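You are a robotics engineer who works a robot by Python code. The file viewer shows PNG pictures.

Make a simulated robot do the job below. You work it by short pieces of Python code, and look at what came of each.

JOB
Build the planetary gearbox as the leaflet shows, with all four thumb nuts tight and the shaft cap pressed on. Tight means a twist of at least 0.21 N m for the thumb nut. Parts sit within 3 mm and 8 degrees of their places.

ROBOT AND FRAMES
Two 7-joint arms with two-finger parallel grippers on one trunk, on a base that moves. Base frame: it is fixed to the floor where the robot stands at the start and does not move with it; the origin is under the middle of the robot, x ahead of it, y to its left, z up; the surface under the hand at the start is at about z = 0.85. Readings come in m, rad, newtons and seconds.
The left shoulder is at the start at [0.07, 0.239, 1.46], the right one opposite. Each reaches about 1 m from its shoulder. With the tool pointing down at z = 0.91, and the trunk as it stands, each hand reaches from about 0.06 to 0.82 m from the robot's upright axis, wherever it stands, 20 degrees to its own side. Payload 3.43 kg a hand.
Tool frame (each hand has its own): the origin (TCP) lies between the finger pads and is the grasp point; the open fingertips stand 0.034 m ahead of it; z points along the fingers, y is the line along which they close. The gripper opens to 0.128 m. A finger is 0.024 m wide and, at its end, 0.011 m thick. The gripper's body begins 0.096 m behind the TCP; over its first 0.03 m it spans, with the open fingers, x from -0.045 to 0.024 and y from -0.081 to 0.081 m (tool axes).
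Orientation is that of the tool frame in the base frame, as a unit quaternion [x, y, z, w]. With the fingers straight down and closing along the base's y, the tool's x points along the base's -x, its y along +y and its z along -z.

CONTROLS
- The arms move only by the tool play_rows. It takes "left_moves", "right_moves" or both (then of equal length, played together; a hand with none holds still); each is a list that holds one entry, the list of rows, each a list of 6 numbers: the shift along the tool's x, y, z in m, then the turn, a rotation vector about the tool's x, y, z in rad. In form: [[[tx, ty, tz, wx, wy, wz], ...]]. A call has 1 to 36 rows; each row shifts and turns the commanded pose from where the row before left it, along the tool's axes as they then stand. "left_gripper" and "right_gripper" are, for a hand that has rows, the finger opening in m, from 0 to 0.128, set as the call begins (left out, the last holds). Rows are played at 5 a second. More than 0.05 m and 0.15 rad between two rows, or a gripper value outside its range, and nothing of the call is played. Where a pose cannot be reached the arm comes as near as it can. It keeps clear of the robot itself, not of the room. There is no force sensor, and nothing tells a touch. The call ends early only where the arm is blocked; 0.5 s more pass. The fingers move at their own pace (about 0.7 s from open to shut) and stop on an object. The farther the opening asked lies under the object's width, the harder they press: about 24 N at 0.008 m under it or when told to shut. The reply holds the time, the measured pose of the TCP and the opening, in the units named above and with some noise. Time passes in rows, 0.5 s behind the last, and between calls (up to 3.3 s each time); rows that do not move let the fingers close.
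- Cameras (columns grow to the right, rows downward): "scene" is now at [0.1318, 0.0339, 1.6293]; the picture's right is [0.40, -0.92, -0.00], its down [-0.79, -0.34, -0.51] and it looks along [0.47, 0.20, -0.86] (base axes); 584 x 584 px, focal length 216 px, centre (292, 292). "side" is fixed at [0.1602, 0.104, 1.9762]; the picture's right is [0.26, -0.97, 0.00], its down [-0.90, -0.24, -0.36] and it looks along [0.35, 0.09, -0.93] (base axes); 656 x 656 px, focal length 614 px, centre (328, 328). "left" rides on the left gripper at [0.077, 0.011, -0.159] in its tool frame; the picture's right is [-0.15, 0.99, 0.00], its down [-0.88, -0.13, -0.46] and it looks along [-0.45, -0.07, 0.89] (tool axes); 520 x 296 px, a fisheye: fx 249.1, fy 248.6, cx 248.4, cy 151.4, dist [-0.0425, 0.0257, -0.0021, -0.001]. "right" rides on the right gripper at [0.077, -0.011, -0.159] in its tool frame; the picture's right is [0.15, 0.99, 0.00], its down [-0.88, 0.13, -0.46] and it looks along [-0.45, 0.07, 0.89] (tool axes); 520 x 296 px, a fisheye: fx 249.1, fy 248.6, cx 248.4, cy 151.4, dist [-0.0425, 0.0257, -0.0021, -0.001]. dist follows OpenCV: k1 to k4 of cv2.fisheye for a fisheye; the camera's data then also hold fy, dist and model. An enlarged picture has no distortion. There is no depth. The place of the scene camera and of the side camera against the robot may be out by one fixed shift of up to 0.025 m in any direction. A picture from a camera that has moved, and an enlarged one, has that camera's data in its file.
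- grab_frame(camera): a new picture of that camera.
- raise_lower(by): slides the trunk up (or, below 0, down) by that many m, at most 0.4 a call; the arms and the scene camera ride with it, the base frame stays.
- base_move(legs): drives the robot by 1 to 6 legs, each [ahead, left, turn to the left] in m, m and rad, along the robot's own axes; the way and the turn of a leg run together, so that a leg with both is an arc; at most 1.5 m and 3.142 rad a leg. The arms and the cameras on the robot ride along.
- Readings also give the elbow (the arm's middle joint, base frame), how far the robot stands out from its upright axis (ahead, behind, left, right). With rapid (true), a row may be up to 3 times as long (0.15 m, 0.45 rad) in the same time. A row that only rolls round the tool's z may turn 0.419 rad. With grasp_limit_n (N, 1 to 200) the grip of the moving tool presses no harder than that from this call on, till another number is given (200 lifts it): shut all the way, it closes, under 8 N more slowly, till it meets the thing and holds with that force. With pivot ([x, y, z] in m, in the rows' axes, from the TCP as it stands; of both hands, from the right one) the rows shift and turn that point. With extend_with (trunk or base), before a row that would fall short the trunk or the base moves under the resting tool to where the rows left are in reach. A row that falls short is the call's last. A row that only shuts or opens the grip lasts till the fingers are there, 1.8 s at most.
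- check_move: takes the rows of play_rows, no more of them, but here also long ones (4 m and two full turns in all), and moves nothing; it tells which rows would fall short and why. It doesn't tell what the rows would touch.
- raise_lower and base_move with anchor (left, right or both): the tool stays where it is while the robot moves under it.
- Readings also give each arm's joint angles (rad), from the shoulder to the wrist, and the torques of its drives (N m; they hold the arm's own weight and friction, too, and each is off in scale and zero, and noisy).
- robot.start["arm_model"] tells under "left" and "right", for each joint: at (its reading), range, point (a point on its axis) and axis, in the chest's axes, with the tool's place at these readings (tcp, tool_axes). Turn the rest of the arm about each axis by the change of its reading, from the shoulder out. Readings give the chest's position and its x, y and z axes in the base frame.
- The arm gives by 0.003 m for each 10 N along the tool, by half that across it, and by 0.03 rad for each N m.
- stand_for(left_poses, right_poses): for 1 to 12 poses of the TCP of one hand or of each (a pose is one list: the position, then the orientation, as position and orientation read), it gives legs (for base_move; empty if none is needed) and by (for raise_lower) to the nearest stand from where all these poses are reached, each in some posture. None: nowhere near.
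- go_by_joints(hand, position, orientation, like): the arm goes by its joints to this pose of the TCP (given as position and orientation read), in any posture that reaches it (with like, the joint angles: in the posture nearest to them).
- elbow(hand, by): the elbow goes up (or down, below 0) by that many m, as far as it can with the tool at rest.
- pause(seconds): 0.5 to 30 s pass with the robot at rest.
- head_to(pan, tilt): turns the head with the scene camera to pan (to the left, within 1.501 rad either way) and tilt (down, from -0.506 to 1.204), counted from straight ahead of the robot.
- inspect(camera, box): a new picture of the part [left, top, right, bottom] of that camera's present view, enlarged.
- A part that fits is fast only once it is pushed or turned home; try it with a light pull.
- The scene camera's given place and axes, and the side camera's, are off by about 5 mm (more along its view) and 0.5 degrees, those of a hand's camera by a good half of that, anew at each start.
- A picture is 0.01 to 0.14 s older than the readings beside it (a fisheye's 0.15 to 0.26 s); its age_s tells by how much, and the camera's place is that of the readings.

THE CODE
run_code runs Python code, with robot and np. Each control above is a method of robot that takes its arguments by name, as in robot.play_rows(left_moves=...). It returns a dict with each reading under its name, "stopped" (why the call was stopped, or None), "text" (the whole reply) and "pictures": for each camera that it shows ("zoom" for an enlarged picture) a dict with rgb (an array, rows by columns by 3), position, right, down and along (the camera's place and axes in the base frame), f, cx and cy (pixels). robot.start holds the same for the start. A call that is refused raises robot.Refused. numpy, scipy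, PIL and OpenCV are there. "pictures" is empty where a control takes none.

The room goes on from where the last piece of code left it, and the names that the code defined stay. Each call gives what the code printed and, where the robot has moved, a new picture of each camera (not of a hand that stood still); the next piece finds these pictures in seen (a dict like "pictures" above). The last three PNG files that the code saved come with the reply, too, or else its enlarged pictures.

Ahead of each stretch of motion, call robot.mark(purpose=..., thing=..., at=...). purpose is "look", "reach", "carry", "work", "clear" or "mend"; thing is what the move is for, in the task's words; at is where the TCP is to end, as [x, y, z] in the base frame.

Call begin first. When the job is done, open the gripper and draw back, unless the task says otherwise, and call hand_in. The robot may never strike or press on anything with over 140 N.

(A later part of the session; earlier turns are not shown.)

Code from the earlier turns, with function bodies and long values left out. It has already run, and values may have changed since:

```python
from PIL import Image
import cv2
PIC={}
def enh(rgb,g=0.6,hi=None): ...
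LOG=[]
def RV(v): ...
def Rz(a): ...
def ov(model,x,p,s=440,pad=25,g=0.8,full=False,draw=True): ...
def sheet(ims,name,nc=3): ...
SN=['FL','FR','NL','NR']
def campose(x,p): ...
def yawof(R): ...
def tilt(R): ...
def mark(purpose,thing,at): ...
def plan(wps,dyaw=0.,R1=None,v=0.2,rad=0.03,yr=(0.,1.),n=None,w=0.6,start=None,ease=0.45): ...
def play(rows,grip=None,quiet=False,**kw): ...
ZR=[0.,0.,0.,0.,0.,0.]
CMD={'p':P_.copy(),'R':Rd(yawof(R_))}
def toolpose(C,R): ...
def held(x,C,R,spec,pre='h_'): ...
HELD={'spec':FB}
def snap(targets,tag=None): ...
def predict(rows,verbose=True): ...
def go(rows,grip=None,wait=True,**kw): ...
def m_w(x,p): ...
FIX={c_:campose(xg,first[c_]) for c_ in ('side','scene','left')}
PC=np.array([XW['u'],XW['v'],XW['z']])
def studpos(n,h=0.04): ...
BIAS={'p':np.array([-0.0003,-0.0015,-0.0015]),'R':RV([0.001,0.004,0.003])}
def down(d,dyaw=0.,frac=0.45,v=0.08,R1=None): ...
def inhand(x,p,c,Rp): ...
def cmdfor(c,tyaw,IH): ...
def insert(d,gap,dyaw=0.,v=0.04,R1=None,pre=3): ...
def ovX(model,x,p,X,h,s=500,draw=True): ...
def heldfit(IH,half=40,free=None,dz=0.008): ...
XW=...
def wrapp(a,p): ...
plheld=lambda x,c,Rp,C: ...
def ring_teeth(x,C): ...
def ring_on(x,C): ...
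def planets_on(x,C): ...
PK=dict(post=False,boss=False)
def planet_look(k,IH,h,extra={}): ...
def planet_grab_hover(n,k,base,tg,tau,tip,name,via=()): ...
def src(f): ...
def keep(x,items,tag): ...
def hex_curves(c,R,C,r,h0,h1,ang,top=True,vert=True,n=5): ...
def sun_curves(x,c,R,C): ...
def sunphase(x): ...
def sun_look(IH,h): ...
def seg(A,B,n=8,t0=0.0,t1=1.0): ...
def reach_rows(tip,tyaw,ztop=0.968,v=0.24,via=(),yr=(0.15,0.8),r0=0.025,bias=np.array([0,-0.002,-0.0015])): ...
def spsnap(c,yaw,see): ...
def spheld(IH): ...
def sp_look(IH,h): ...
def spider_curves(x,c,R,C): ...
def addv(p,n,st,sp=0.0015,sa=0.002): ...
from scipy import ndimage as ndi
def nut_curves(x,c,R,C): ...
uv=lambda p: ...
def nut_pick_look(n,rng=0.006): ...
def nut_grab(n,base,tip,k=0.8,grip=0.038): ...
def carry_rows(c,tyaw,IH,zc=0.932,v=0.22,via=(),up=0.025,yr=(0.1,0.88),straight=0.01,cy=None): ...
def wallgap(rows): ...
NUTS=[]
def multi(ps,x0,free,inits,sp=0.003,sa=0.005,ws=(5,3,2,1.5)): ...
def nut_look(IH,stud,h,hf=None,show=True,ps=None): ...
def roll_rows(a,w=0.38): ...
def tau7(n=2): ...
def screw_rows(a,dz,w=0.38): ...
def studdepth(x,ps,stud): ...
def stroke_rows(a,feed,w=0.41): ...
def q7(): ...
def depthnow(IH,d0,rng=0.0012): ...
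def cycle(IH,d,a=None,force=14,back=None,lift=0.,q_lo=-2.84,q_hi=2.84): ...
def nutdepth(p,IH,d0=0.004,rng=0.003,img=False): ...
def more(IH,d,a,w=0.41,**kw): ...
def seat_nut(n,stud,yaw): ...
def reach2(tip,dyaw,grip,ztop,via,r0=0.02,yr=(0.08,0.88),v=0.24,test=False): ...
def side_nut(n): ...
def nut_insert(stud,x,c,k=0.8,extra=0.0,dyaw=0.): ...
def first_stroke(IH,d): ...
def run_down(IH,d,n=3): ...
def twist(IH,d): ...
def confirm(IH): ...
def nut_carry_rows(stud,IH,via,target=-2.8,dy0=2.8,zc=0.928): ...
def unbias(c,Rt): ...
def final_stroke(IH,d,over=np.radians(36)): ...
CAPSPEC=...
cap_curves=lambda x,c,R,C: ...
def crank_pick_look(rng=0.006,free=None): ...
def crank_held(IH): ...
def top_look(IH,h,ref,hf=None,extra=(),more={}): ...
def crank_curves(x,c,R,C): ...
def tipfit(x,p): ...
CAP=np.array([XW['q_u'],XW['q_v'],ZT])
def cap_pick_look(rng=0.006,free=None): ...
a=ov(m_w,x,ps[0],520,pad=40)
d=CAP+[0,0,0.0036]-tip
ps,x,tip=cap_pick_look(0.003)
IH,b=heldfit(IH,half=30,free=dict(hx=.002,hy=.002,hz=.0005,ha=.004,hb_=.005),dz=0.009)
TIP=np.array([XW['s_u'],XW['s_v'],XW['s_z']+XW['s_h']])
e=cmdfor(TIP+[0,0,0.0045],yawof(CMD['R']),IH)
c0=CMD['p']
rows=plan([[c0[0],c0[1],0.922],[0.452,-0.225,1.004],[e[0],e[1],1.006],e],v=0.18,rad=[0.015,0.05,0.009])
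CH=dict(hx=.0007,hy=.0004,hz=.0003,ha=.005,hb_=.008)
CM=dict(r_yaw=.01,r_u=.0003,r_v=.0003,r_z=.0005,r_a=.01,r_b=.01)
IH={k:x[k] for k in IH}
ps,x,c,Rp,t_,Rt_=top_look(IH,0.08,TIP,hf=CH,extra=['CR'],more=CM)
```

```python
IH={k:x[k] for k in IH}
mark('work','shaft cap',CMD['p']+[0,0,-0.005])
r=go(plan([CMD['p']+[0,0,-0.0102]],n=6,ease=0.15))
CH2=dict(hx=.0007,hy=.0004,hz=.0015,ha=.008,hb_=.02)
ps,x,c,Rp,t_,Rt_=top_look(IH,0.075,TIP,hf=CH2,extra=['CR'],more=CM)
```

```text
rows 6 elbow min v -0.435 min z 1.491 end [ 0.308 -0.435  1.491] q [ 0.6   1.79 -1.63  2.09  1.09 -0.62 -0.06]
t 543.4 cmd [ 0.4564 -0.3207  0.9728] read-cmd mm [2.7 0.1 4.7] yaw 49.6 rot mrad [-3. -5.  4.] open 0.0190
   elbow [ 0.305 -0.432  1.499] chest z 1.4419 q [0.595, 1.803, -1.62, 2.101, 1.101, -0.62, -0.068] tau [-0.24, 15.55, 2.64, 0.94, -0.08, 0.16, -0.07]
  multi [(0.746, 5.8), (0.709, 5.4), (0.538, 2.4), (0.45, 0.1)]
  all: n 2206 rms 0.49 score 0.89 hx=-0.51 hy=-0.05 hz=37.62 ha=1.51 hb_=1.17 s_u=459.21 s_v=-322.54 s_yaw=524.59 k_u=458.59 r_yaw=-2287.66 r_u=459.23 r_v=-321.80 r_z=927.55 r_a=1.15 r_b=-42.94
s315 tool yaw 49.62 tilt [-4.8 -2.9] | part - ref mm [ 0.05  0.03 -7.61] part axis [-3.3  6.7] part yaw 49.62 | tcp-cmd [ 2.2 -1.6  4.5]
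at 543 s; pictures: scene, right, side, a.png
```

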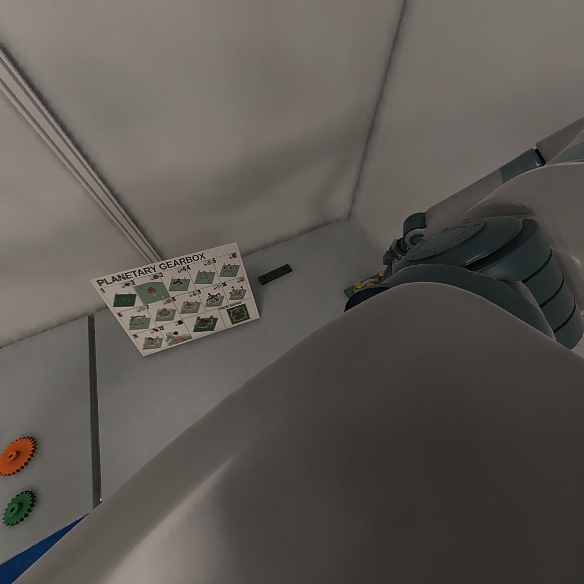

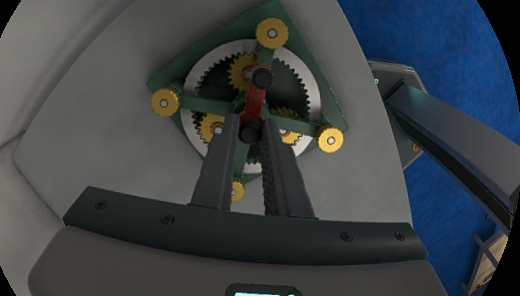

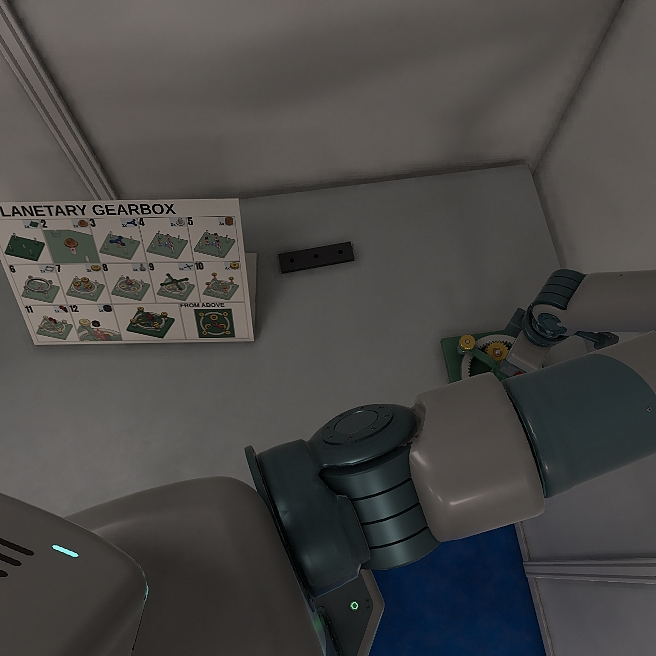

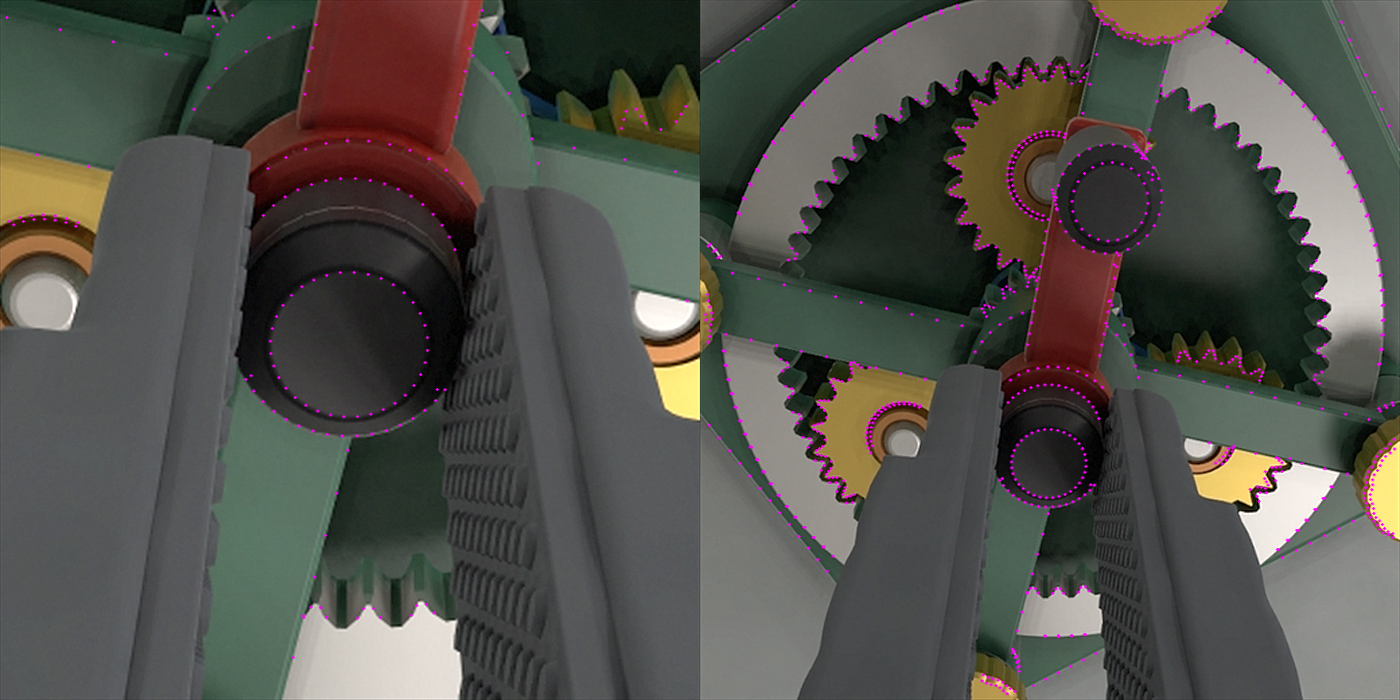

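```python
IH={k:x[k] for k in IH}
r=go(plan([CMD['p']+[0,0,-0.003]],n=2,ease=0))
BIAS['p']=np.array([0.0022,-0.0016,0.005])
ps,x,c,Rp,t_,Rt_=top_look(IH,0.075,TIP,hf=CH2,extra=['CR'],more=CM)
```

```text
rows 2 elbow min v -0.432 min z 1.495 end [ 0.305 -0.432  1.495] q [ 0.59  1.8  -1.62  2.1   1.09 -0.62 -0.06]
t 544.6 cmd [ 0.4564 -0.3207  0.9698] read-cmd mm [ 1.9 -1.1  7.4] yaw 49.6 rot mrad [-5. -3.  4.] open 0.0189
   elbow [ 0.305 -0.429  1.495] chest z 1.4419 q [0.593, 1.798, -1.621, 2.1, 1.096, -0.62, -0.061] tau [-0.09, 14.54, 3.11, 1.31, 0.03, 0.28, -0.14]
  multi [(0.78, 1.8), (0.779, 1.8), (0.779, 1.8), (0.729, 0.4)]
  all: n 2337 rms 0.47 score 0.92 hx=-0.32 hy=0.00 hz=35.54 ha=1.09 hb_=2.64 s_u=459.06 s_v=-322.30 s_yaw=516.08 k_u=458.45 r_yaw=-2290.59 r_u=459.08 r_v=-321.46 r_z=928.14 r_a=-2.30 r_b=-46.32
s317 tool yaw 49.76 tilt [-9.  -2.5] | part - ref mm [-0.16  0.42 -6.84] part axis [-1.6 11.8] part yaw 49.76 | tcp-cmd [ 2.2 -1.   6.2]
at 545 s; pictures: scene, side, a.png
```

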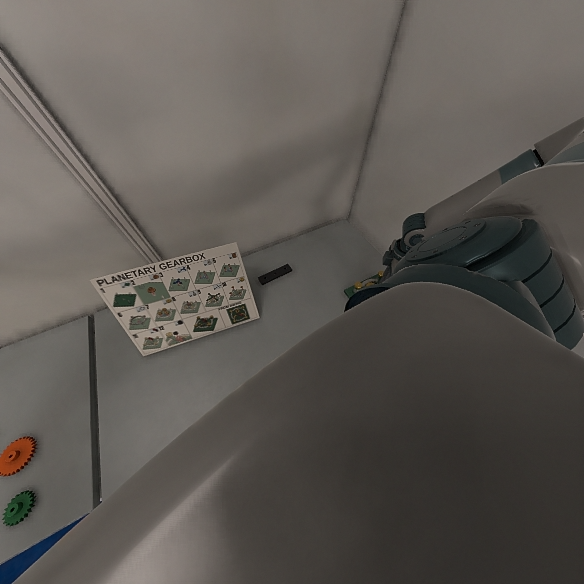

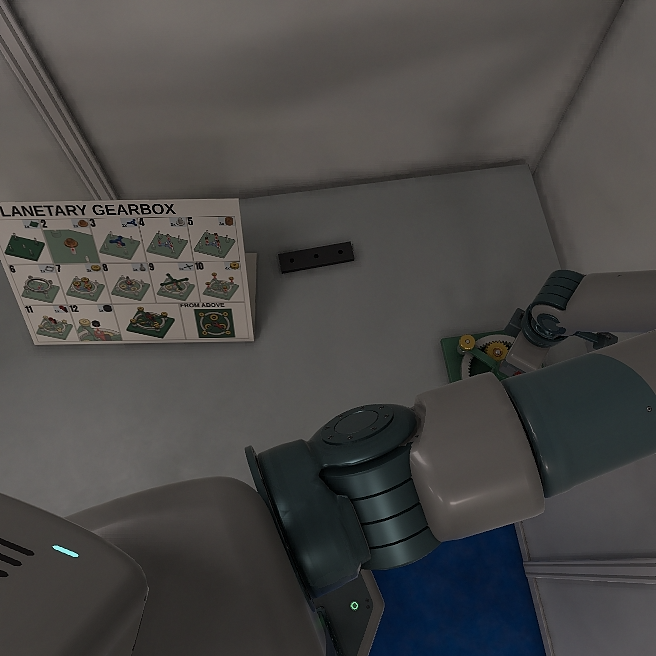

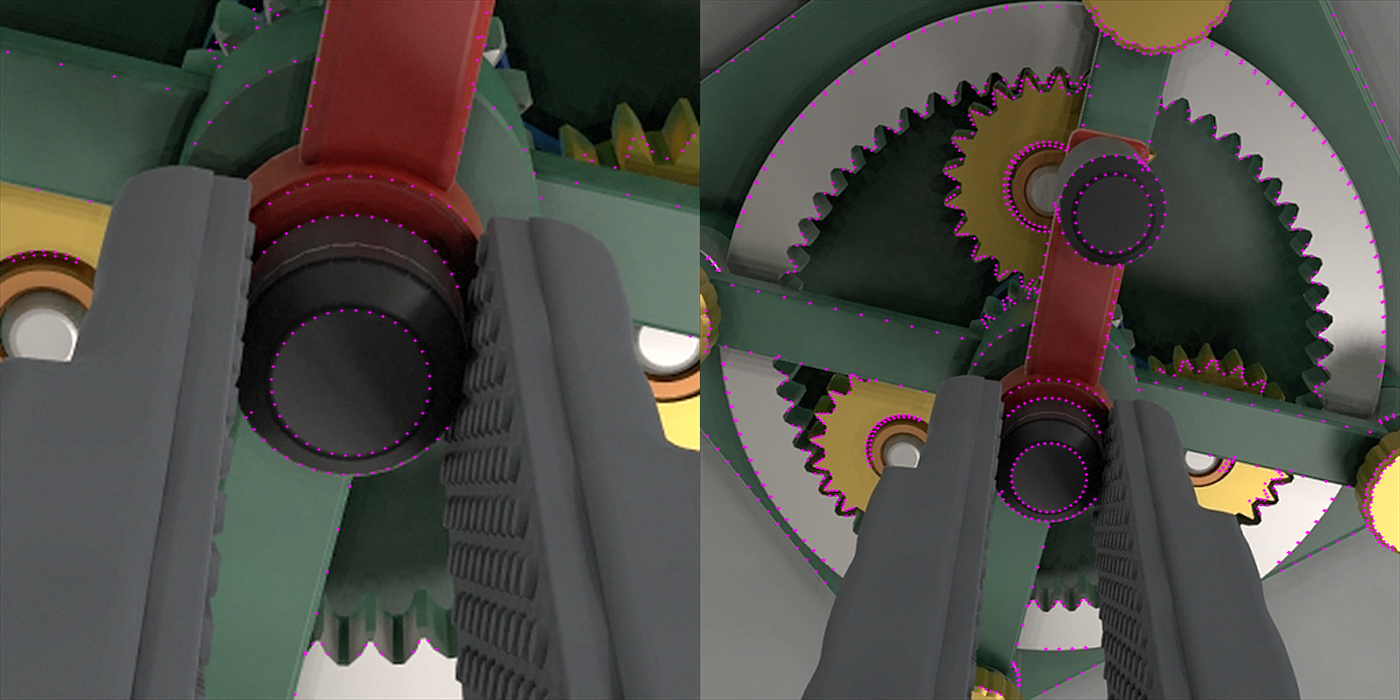

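```python
IH={k:x[k] for k in IH}
for k in ('r_yaw','r_a','r_b'): XW[k]=x[k]
z_before=(c[2],x['r_z'])
r=go(plan([CMD['p']+[0,0,0.0106]],n=5,ease=0.2))
BIAS['p']=np.array([0.0022,-0.0016,-0.002])
CM2=dict(CM,r_z=.002,s_z=.002)
ps,x,c,Rp,t_,Rt_=top_look(IH,0.077,TIP,hf=CH2,extra=['CR'],more=CM2)
print('cap rose %.2f, crank rose %.2f'%((c[2]-z_before[0])*1e3,(x['r_z']-z_before[1])*1e3))
```

```text
rows 5 elbow min v -0.432 min z 1.496 end [ 0.3   -0.432  1.503] q [ 0.6   1.82 -1.61  2.12  1.12 -0.63 -0.08]
t 546.3 cmd [ 0.4564 -0.3207  0.9804] read-cmd mm [ 1.3 -1.8 -2.8] yaw 49.6 rot mrad [-2.  1.  4.] open 0.0189
   elbow [ 0.305 -0.433  1.497] chest z 1.4419 q [0.592, 1.805, -1.614, 2.107, 1.108, -0.621, -0.072] tau [3.2, 22.89, 7.45, 1.17, -0.27, -0.14, -0.06]
  multi [(0.783, -0.2), (0.781, -0.2), (0.779, -0.3), (0.694, -0.4)]
  all: n 2396 rms 0.47 score 0.92 hx=-0.26 hy=0.01 hz=35.35 ha=-2.24 hb_=-0.09 s_u=458.57 s_v=-322.27 s_yaw=507.42 k_u=458.46 r_yaw=-2304.24 r_u=458.71 r_v=-321.90 r_z=927.98 r_a=-2.77 r_b=-40.69 s_z=879.79
s319 tool yaw 49.85 tilt [-2.7  1.2] | part - ref mm [-0.22  0.1  -4.82] part axis [2.8 1.2] part yaw 49.85 | tcp-cmd [ 2.3 -1.5 -2.5]
cap rose 2.02, crank rose -0.16
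at 546 s; pictures: scene, side, a.png
```

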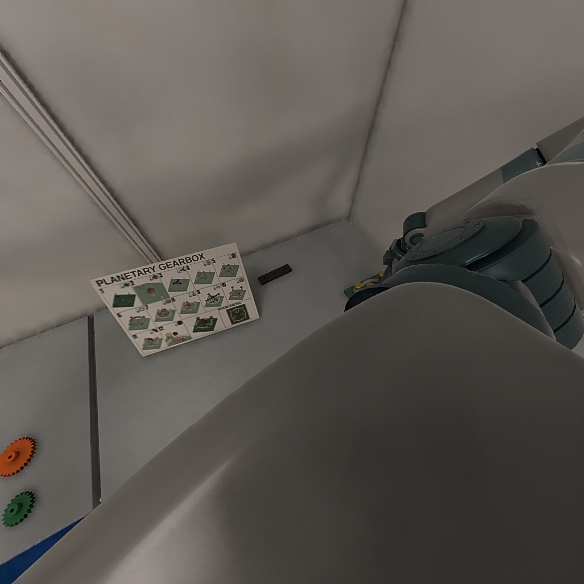

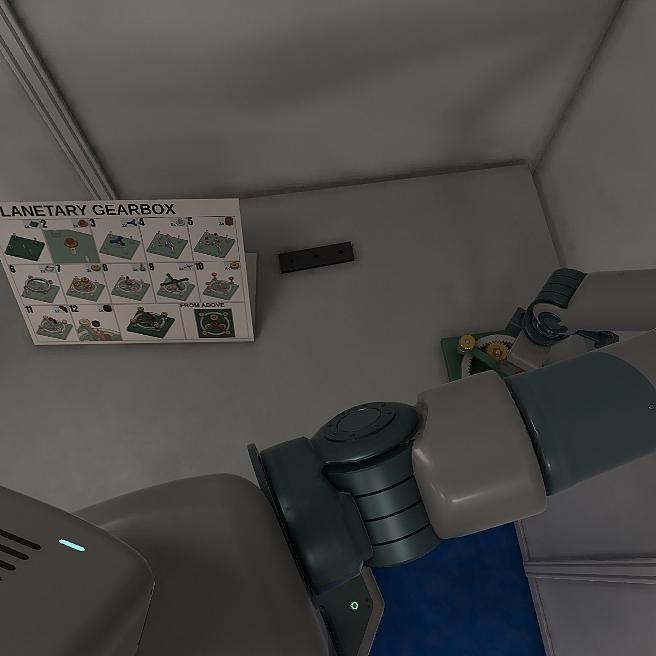

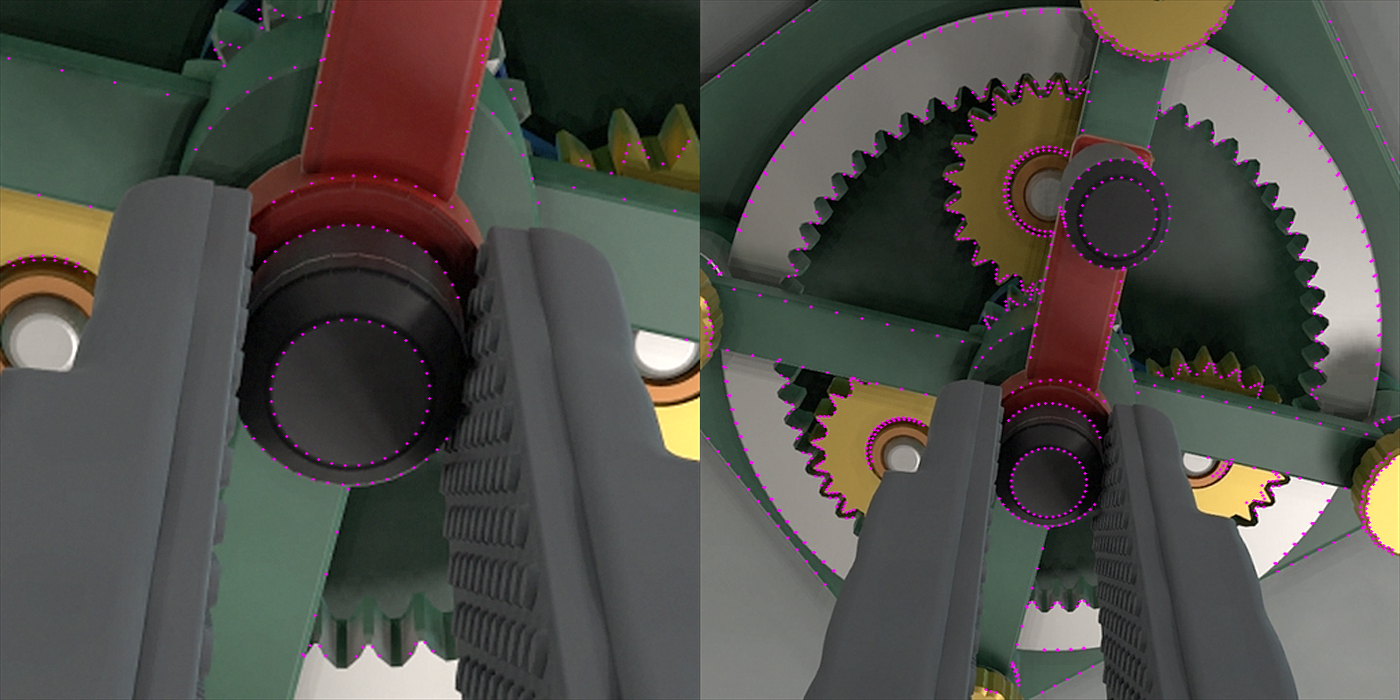

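```python
ims=[]
for st,zb,hz in (('s313',0.,0.0375),('s315',0.0058,0.0376),('s317',0.0018,0.0355),('s319',0.,0.0354)):
    qs=[PIC[k] for k in sorted(PIC) if k.startswith(st+'_') and k[len(st)+1:].isdigit()]
    x0=dict(XW,**IH); x0['hz']=hz; x0.update(r_u=0.4590,r_v=-0.3220,r_z=0.9275)
    y=multi(qs,x0,dict(hx=.0005,hy=.0003,hz=.0005,ha=.005,hb_=.005,r_yaw=.03,r_u=.0004,r_v=.0004,r_z=.001,r_a=.02,r_b=.02,s_yaw=.03,s_z=.001,s_u=.0002,s_v=.0002,c_yaw=.005,la0=.02,la1=.02,la2=.02,k_u=.0003,k_v=.0003),[(0,0,zb,0,0,0)])
    c_,Rp_=held(y,*campose(y,qs[0]),None); Rr=RV([y['r_a'],y['r_b'],0])@Rz(y['r_yaw']); hub=np.array([y['r_u'],y['r_v'],y['r_z']])+Rr@[0,0,y['r_h']]; knob=np.array([y['r_u'],y['r_v'],y['r_z']])+Rr@[y['r_L'],0,y['r_kh']]
    print(st,'cap',((c_-TIP)*1e3).round(2),'hub top',((hub-TIP)*1e3).round(2),'knob',((knob-TIP)*1e3).round(2),'sun z %.2f yaw %.1f'%((y['s_z']-PC[2])*1e3,np.degrees(y['s_yaw'])))
    ims.append(ovX(m_w,y,qs[0],PC+[-0.008,-0.009,0.05],150,600,draw=False))
sheet(ims,'a.png',2)
for l in LOG[-10:]: print(l['time_s'],l['right_joint torques'],(uv(l['right_position'])*1e3).round(1))
```

```text
multi [(0.735, 0.0)]
s313 cap [ 0.02  0.   -2.92] hub top [-0.29  0.32 -8.34] knob [-31.89 -35.37  18.16] sun z 15.33 yaw 29.6
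  multi [(0.735, 6.7)]
s315 cap [-0.18  0.27 -6.9 ] hub top [-0.57  0.38 -8.99] knob [-32.54 -34.97  17.53] sun z 15.90 yaw 29.9
  multi [(0.739, 1.9)]
s317 cap [-0.2   0.37 -6.65] hub top [-0.72  0.43 -9.29] knob [-32.87 -34.6   17.43] sun z 16.13 yaw 29.0
  multi [(0.744, -0.2)]
s319 cap [-0.21  0.09 -4.81] hub top [-0.75  0.39 -8.51] knob [-33.5  -34.61  17.52] sun z 15.99 yaw 26.7
538.7 [1.95, 20.17, 6.29, 1.2, 0.03, -0.15, -0.09] [ 458.3 -320.4  991.6]
539.2 [1.61, 20.64, 5.67, 1.89, -0.09, -0.07, -0.09] [ 459.5 -321.7  989.6]
540.9 [1.77, 20.43, 5.91, 1.43, -0.14, 0.0, -0.03] [ 459.  -321.7  982.2]
541.4 [2.02, 20.78, 6.29, 1.87, -0.02, -0.09, -0.08] [ 459.  -321.9  982.1]
542.9 [-0.4, 15.37, 2.64, 0.85, -0.09, 0.24, -0.04] [ 459.2 -320.5  977.6]
543.4 [-0.24, 15.55, 2.64, 0.94, -0.08, 0.16, -0.07] [ 459.1 -320.6  977.5]
544.1 [-0.21, 14.2, 2.7, 1.21, -0.04, 0.39, -0.06] [ 458.4 -321.8  977.4]
544.6 [-0.09, 14.54, 3.11, 1.31, 0.03, 0.28, -0.14] [ 458.4 -321.8  977.2]
545.8 [3.09, 22.45, 6.89, 1.76, -0.34, -0.11, -0.07] [ 457.8 -322.5  977.6]
546.3 [3.2, 22.89, 7.45, 1.17, -0.27, -0.14, -0.06] [ 457.8 -322.5  977.6]
at 546 s; pictures: a.png
```

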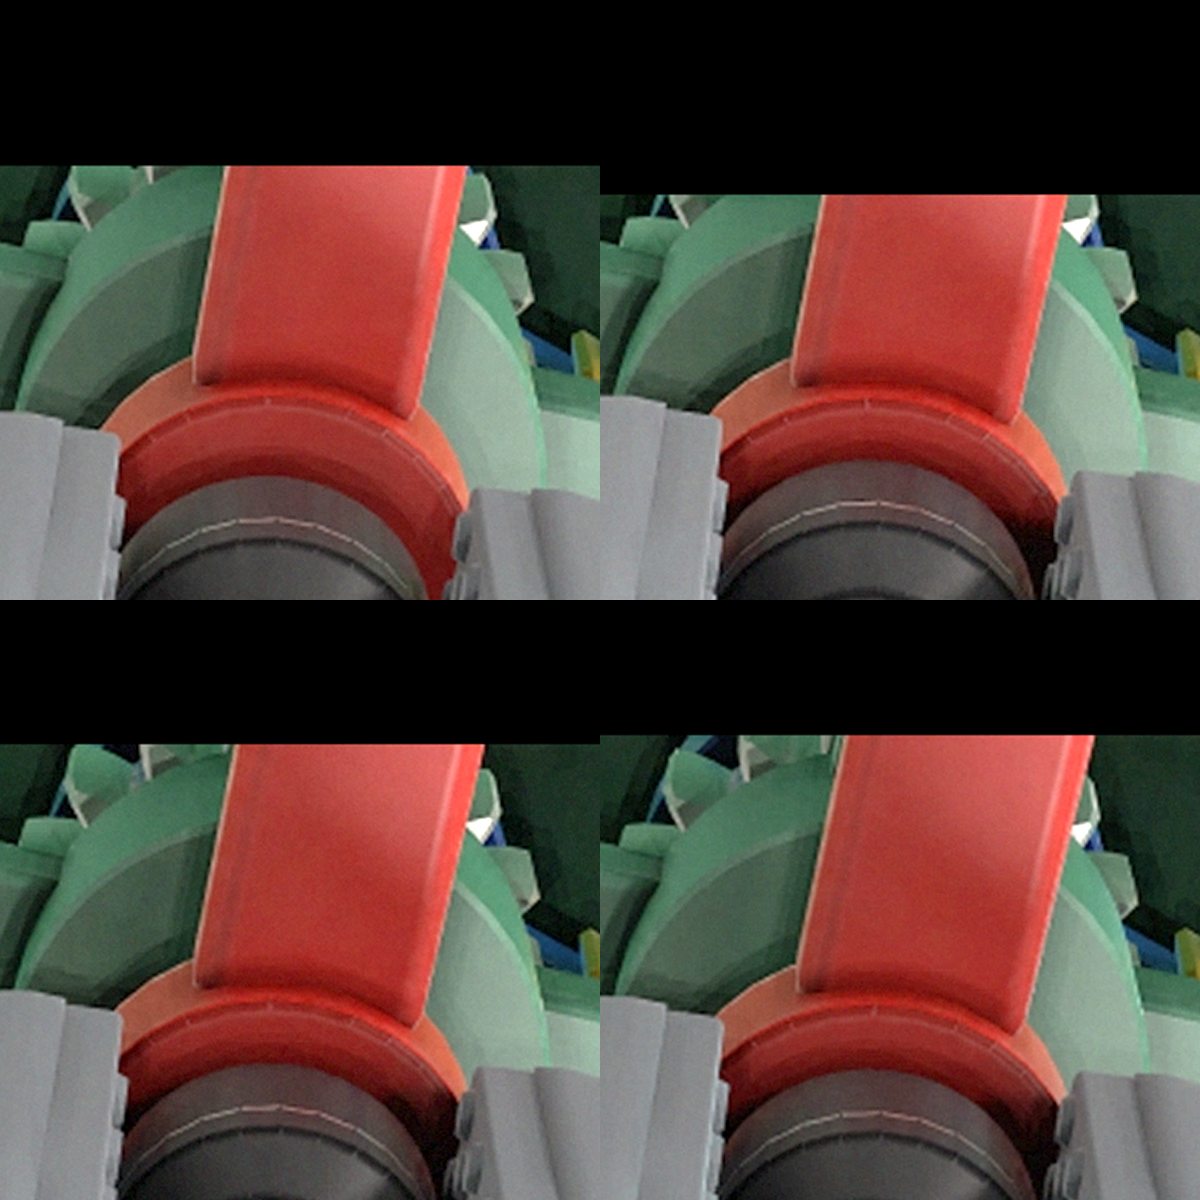

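```python
import matplotlib; matplotlib.use('Agg')
```

```text
Traceback (most recent call last):
  File "code184", line 1, in <module>
    import matplotlib; matplotlib.use('Agg')
    ^^^^^^^^^^^^^^^^^
ModuleNotFoundError: No module named 'matplotlib'
at 546 s; pictures: none, as the robot has not moved
```

```python
strips=[]
for st in ('s313','s315','s317','s319'):
    p=PIC[st+'_0']; im=p['rgb'].astype(float); H_,W_=im.shape[:2]
    col=im[:,W_//2-14:W_//2+14].mean(1)   # rows x 3
    red=col[:,0]-col[:,1]
    # the cap's near edge: where red ends going down
    g=np.gradient(ndi.gaussian_filter1d(red,1.0)); lo,hi=int(H_*0.2),int(H_*0.42); i=lo+int(np.argmin(g[lo:hi])); w=np.clip(-g[i-3:i+4],0,None); e=(np.arange(i-3,i+4)*w).sum()/w.sum()
    print(st,im.shape,'f',round(p['f'],1),'cap edge row %.1f'%e)
    M=np.array([[4,0,-4*(W_//2-45)],[0,4,-4*(e-150)]]); strips.append(enh(cv2.warpAffine(p['rgb'],M,(360,900),flags=cv2.INTER_CUBIC),0.7))
S_=np.hstack(strips).copy()
for yy in range(0,900,40): S_[yy,::6]=255
Image.fromarray(S_).save('a.png')
```

```text
s313 (520, 520, 3) f 1752.4 cap edge row 154.9
s315 (520, 520, 3) f 1755.6 cap edge row 132.1
s317 (520, 520, 3) f 1752.4 cap edge row 159.0
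s319 (520, 520, 3) f 1752.4 cap edge row 135.4
at 546 s; pictures: a.png
```

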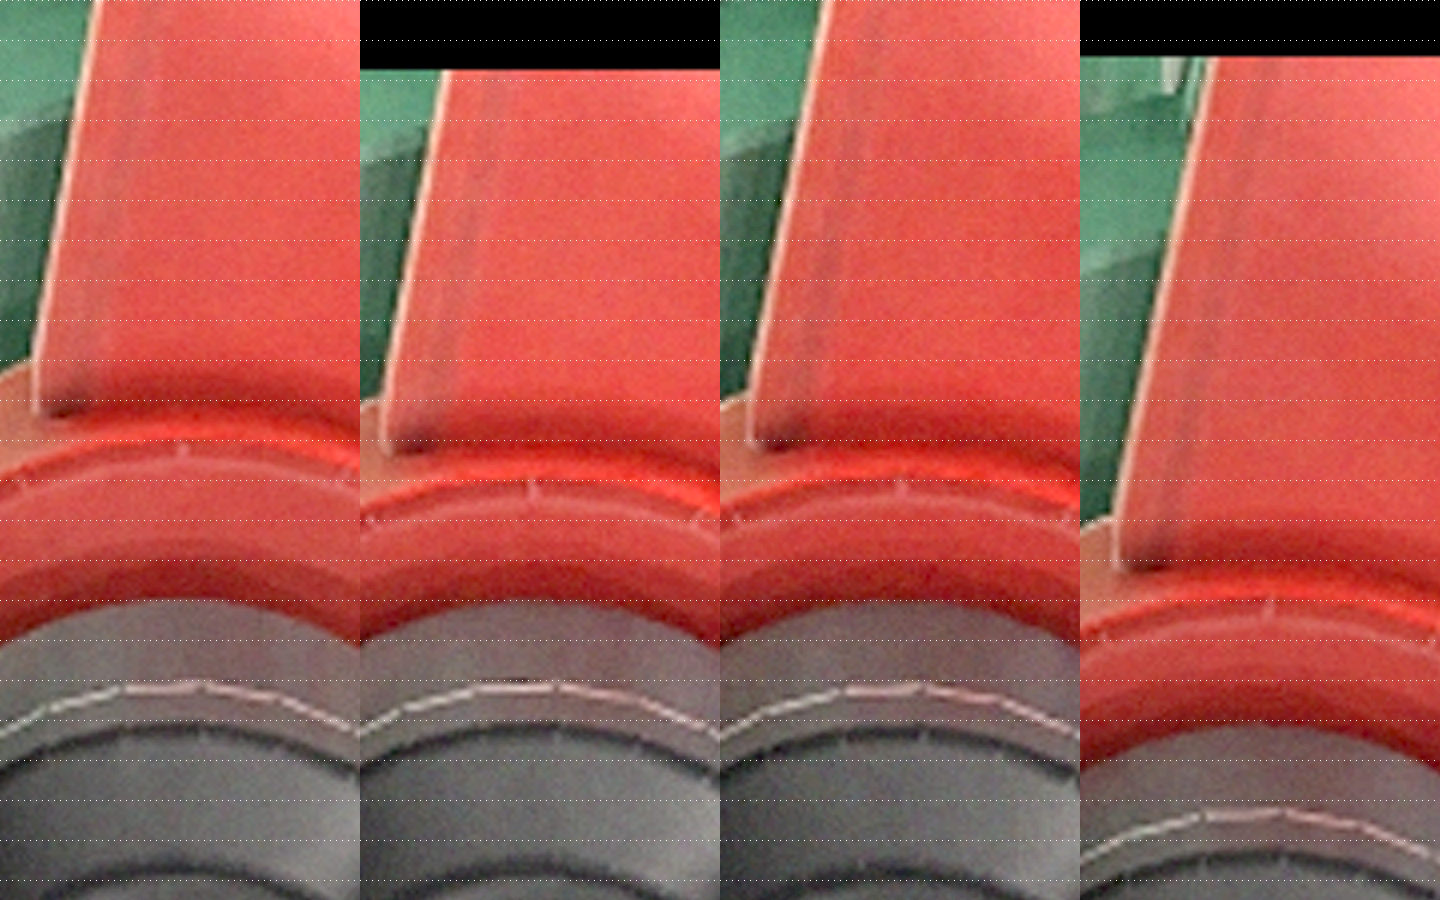

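```python
r=go(plan([CMD['p']+[0,0,-0.0062]],n=4,ease=0.2))
BIAS['p']=np.array([0.0022,-0.0016,0.001])
ps=snap([(PC+[0,0,0.081],36)]); 
def seamgap(p):
    im=p['rgb'].astype(float); W_=im.shape[1]; return enh(cv2.resize(p['rgb'][60:260,W_//2-45:W_//2+45],(360,800),interpolation=cv2.INTER_CUBIC),0.7)
S_=np.hstack([seamgap(PIC[k]) for k in ('s317_0','s319_0')]+[seamgap(ps[0])]).copy()
for yy in range(0,800,40): S_[yy,::6]=255
Image.fromarray(S_).save('a.png')
```

```text
rows 4 elbow min v -0.435 min z 1.492 end [ 0.308 -0.435  1.492] q [ 0.59  1.79 -1.62  2.1   1.09 -0.61 -0.06]
t 547.8 cmd [ 0.4564 -0.3207  0.9742] read-cmd mm [ 1.7 -1.3  2.4] yaw 49.6 rot mrad [-4.  1.  4.] open 0.0189
   elbow [ 0.307 -0.431  1.496] chest z 1.442 q [0.59, 1.799, -1.616, 2.101, 1.101, -0.62, -0.065] tau [1.96, 19.78, 5.67, 1.43, -0.08, 0.13, -0.14]
at 548 s; pictures: scene, side, a.png
```

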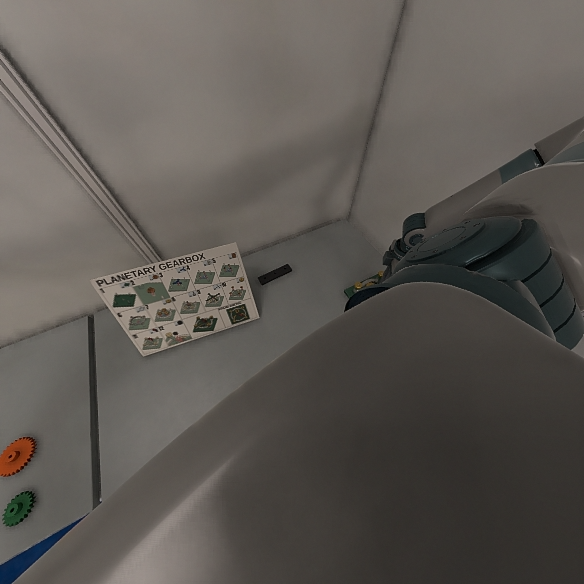

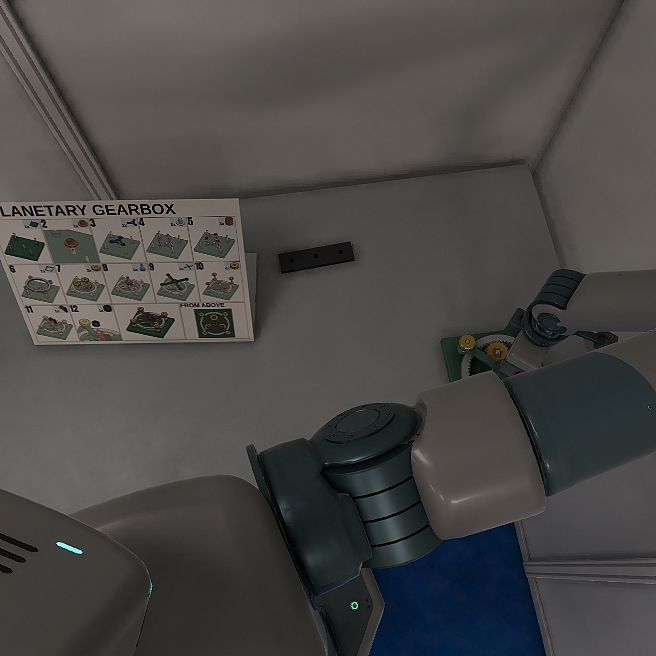

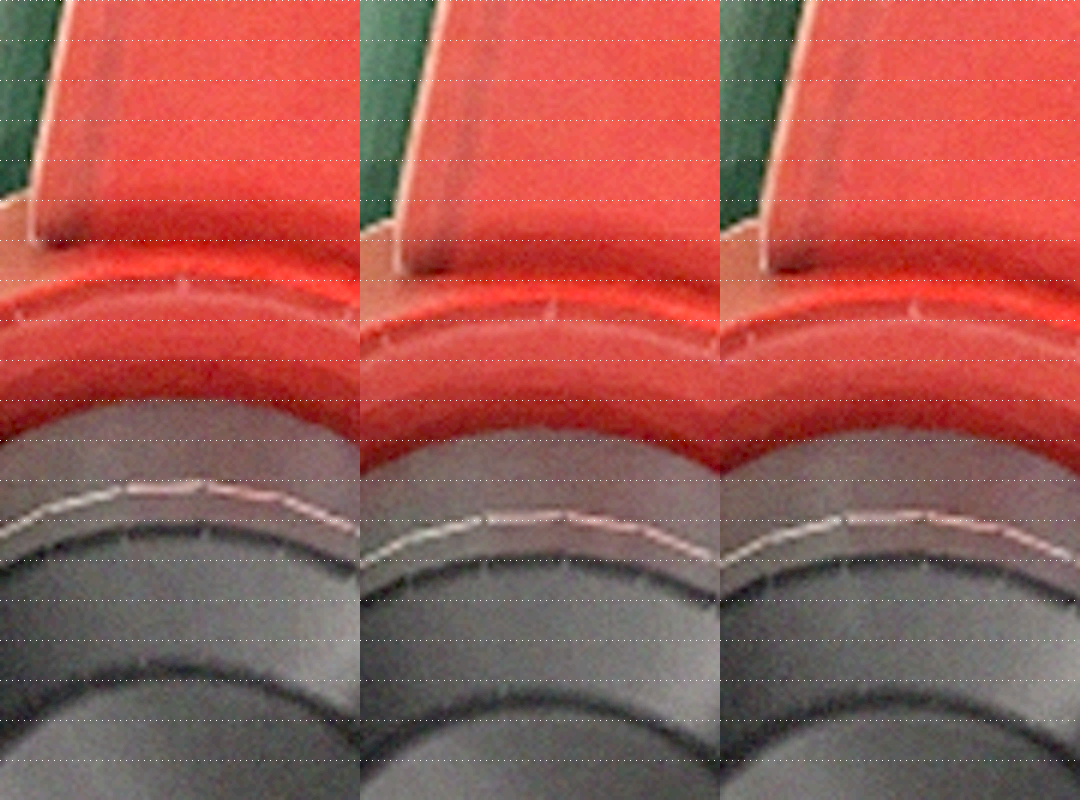

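```python
BIAS['p']=np.array([0.0022,-0.0016,0.002])
qs_now=snap([(PC+[0,0,0.083],36),(PC+[0,0,0.03],70)]+[(studpos(n,0.045),42) for n in SN],'n')
qs_pull=[PIC[k] for k in sorted(PIC) if k.startswith('s319_') and k[5:].isdigit()]
out=[]
for nm,qs in (('pull',qs_pull),('now',qs_now)):
    qq=[dict(q) for q in qs[1:]]
    for q in qq: q['see']=['P','G','L','K']+NUTS; q['pk']=PK
    y=multi(qq,dict(XW),dict(c_yaw=.005,la0=.02,la1=.02,la2=.02,k_u=.0003,k_v=.0003),[(0,0,z,0,0,0) for z in (-0.001,0.001)])
    t,Rt=toolpose(*campose(y,qq[0])); print(nm,'tcp',(t*1e3).round(2),'cmd',(qq[0]['cmd'][0]*1e3).round(1),'tilt',(tilt(Rt)*1e3).round(1))
    out.append(ovX(m_w,y,qs[1],PC+[0,0,0.045],130,700,draw=False))
A=cv2.cvtColor(out[0],cv2.COLOR_RGB2GRAY); B=cv2.cvtColor(out[1],cv2.COLOR_RGB2GRAY)
sheet([np.dstack([A,B,B]),out[1]],'a.png',2)
```

```text
multi [(0.702, -0.2), (0.699, -0.2)]
pull tcp [ 458.73 -322.25  977.89] cmd [ 456.4 -320.7  980.4] tilt [-2.6  1. ]
  multi [(0.716, 0.5), (0.706, 0.4)]
now tcp [ 458.71 -322.05  976.18] cmd [ 456.4 -320.7  974.2] tilt [-5.9 -0.2]
at 548 s; pictures: a.png
```

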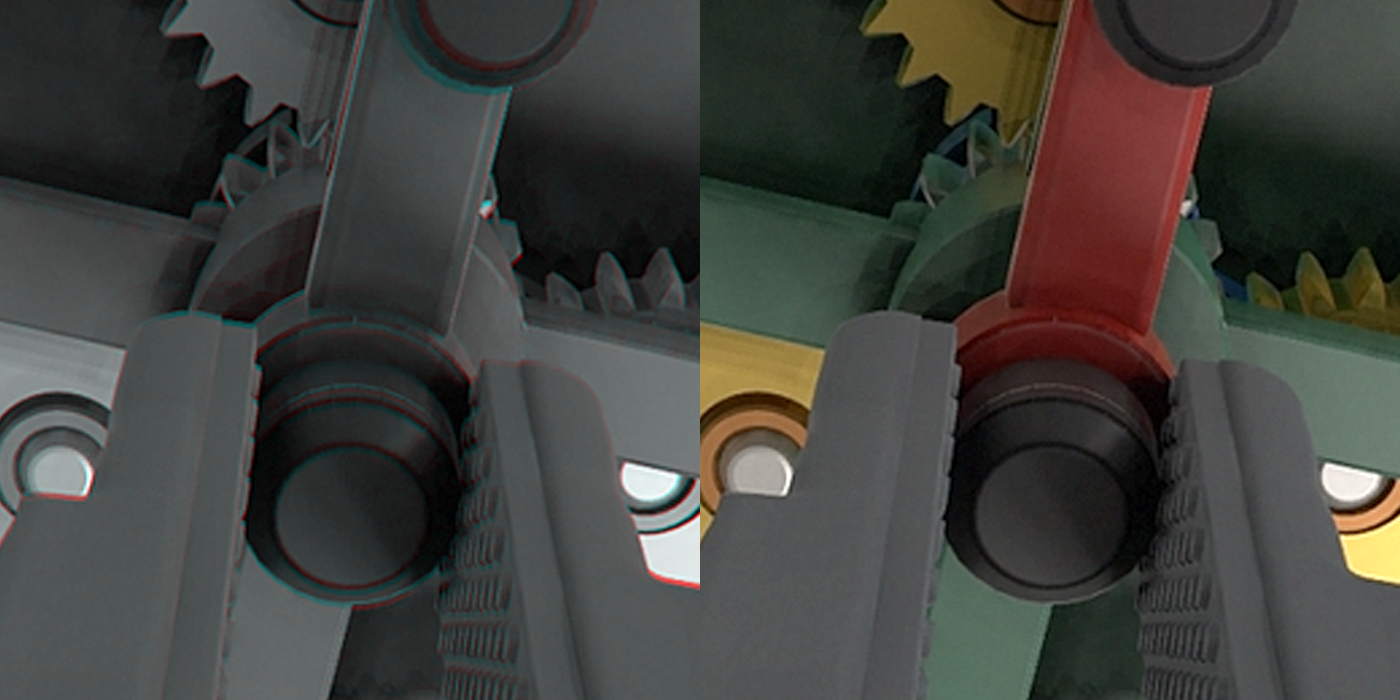

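```python
end=np.array([0.60,-0.10,1.06])
p0=CMD['p'].copy()
# dry check of the way out first
rows_out=plan([p0+[0,0,0.075],end],v=0.18,rad=0.03)
q,E=predict(rows_out); print(len(rows_out),E[:,1].min())
print(robot.check_move(right_moves=[rows_out[:36]])['text'][:300])
print(np.round(np.array(rows_out)[:,:3]*1e3,1))
print(CMD['p'])
```

```text
rows 11 elbow min v -0.434 min z 1.368 end [ 0.43  -0.388  1.368] q [ 0.81  1.36 -1.17  2.23  1.23 -1.39  0.27]
11 -0.43430119053345534
every row is in reach
[[  0.    0.   -9.4]
 [  0.    0.  -22.5]
 [ -5.1   0.7 -32.9]
 [-35.3   4.6 -11.9]
 [-38.9   5.1  -1.6]
 [-38.9   5.1  -1.6]
 [-38.9   5.1  -1.6]
 [-38.9   5.1  -1.6]
 [-33.6   4.4  -1.4]
 [-22.3   2.9  -0.9]
 [ -9.3   1.2  -0.4]]
[ 0.4564 -0.3207  0.9742]
at 548 s; pictures: scene, side
```

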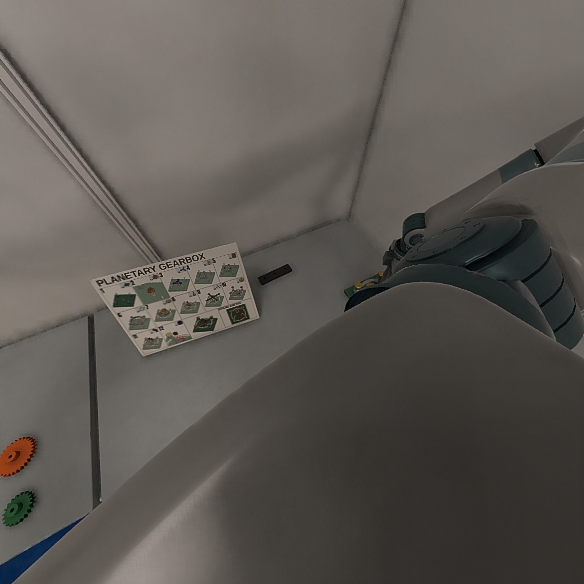

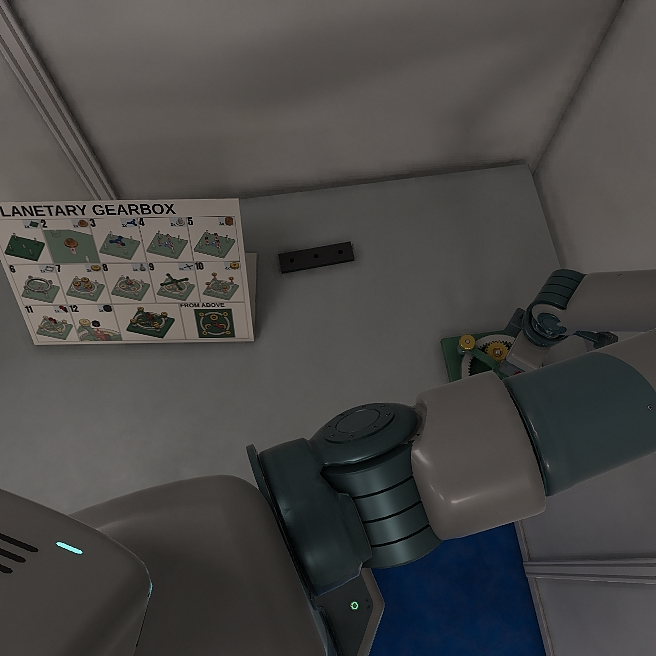

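```python
C,_R=FIX['side']; print(C)
SH=np.array([0.233,-0.014,1.44])
def segd(a,b,c,d,n=40):
    t=np.linspace(0,1,n)[:,None]; P=a+(b-a)*t; Q=c+(d-c)*t
    return np.linalg.norm(P[:,None]-Q[None],axis=2).min()
import io,contextlib
for end_,dy in [((0.4564,-0.3207,1.10),0),((0.50,-0.28,1.10),0),((0.55,-0.22,1.08),0),((0.60,-0.10,1.06),0),((0.66,-0.12,1.06),0),((0.72,-0.15,1.06),0),((0.70,-0.25,1.06),0),((0.68,-0.05,1.06),0),((0.56,-0.02,1.05),0)]:
    e=np.array(end_)
    wps=[p0+[0,0,0.075],e] if np.linalg.norm(e[:2]-p0[:2])>0.001 else [e]
    with contextlib.redirect_stdout(io.StringIO()):
        rr=plan(wps,v=0.18,rad=0.03,dyaw=dy); q,E=predict(rr)
    el=E[-1]; wr=e+[0,0,0.27]
    ds=[min(segd(C,PC+[a,b,0.03],x,y,60) for a in(-.06,.06) for b in(-.06,.06)) for x,y in((SH,el),(el,wr),(wr,e))]
    print(end_,len(rr),'elbow',np.round(el,3),'minv %.3f'%E[:,1].min(),'sight clearance',np.round(ds,3))
```

```text
[0.1773 0.0383 1.9619]
(0.4564, -0.3207, 1.1) 5 elbow [ 0.242 -0.42   1.584] minv -0.434 sight clearance [0.039 0.138 0.018]
(0.5, -0.28, 1.1) 5 elbow [ 0.273 -0.43   1.544] minv -0.434 sight clearance [0.032 0.141 0.051]
(0.55, -0.22, 1.08) 7 elbow [ 0.331 -0.431  1.473] minv -0.434 sight clearance [0.015 0.139 0.086]
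(0.6, -0.1, 1.06) 11 elbow [ 0.43  -0.388  1.368] minv -0.434 sight clearance [0.004 0.131 0.177]
(0.66, -0.12, 1.06) 12 elbow [ 0.445 -0.378  1.36 ] minv -0.434 sight clearance [0.002 0.151 0.214]
(0.72, -0.15, 1.06) 13 elbow [ 0.461 -0.366  1.352] minv -0.434 sight clearance [0.008 0.162 0.256]
(0.7, -0.25, 1.06) 11 elbow [ 0.409 -0.402  1.393] minv -0.434 sight clearance [0.013 0.186 0.223]
(0.68, -0.05, 1.06) 14 elbow [ 0.493 -0.335  1.326] minv -0.434 sight clearance [0.011 0.145 0.27 ]
(0.56, -0.02, 1.05) 13 elbow [ 0.474 -0.348  1.322] minv -0.434 sight clearance [0.006 0.113 0.209]
at 548 s; pictures: none, as the robot has not moved
```

```python
end=np.array([p0[0],p0[1],1.10])
mark('clear','shaft cap',end)
play([[0,0,-0.0025,0,0,0]],quiet=True)
rows=plan([end],v=0.16)
rows=[ZR,ZR]+list(rows)
r=go(rows,grip=0.045,grasp_limit_n=200)
print(r['stopped'],r['right_position'],r['right_opening'],r['right_elbow'])
```

```text
rows 7 elbow min v -0.435 min z 1.495 end [ 0.243 -0.42   1.582] q [ 0.61  2.05 -1.41  2.26  1.41 -0.76 -0.29]
t 551.0 cmd [ 0.4564 -0.3207  1.1   ] read-cmd mm [ 1.2  0.7 -0.7] yaw 49.6 rot mrad [ 5. -3.  3.] open 0.0448
   elbow [ 0.243 -0.418  1.581] chest z 1.4411 q [0.616, 2.056, -1.414, 2.262, 1.421, -0.759, -0.302] tau [0.39, 20.13, 6.88, 0.69, -0.13, -0.03, -0.07]
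None [0.5466, -0.1144, 1.0993] 0.0448 [0.3883, -0.2888, 1.5811]
at 551 s; pictures: scene, right, side
```

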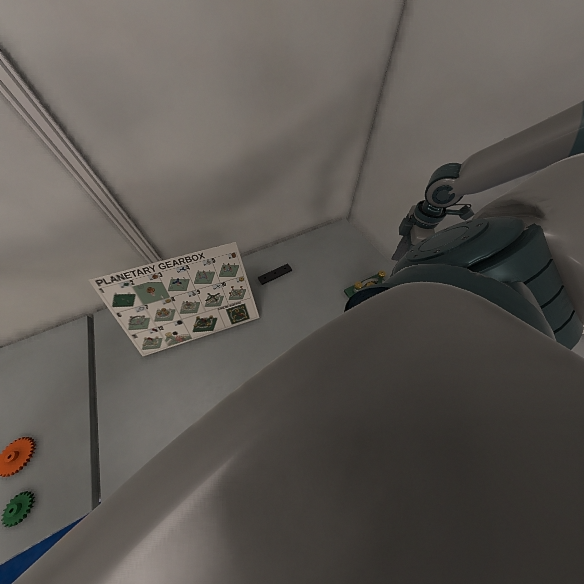

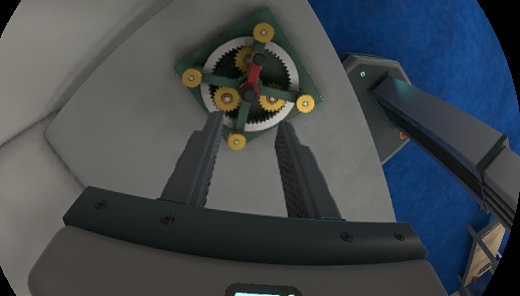

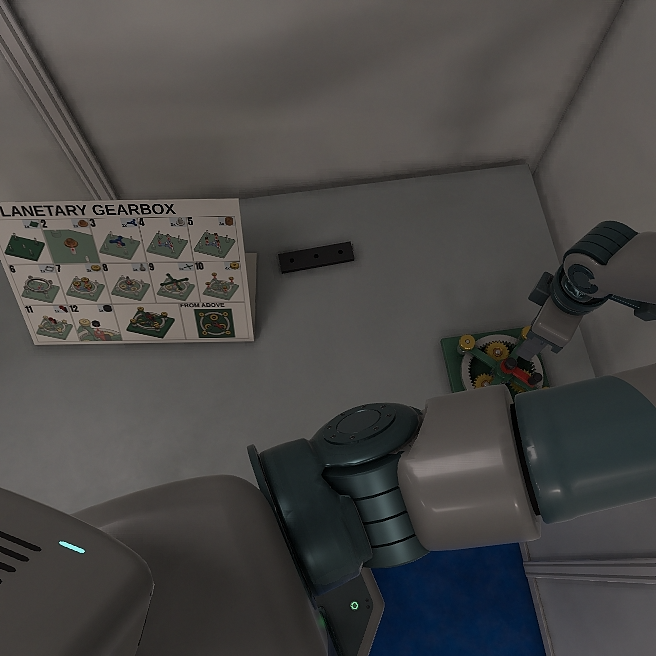

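```python
from PIL import Image
a=robot.inspect(camera='right',box=[170,0,330,160])['pictures']['zoom']['rgb']
b=robot.inspect(camera='side',box=[436,300,556,420])['pictures']['zoom']['rgb']
c=robot.inspect(camera='side',box=[20,295,250,350])['pictures']['zoom']['rgb']
def br(im,g=0.75): return (255*(im/255.)**g).astype(np.uint8)
Image.fromarray(br(a)).resize((900,900),Image.LANCZOS).save('fin_hand.png')
Image.fromarray(br(b,0.6)).resize((900,900),Image.LANCZOS).save('fin_side.png')
ci=Image.fromarray(br(c,0.6)); ci.resize((1400,int(1400*ci.size[1]/ci.size[0])),Image.LANCZOS).save('fin_leaf.png')
print(a.shape,b.shape,c.shape)
```

```text
(520, 520, 3) (656, 656, 3) (656, 656, 3)
at 551 s; pictures: fin_hand.png, fin_side.png, fin_leaf.png
```

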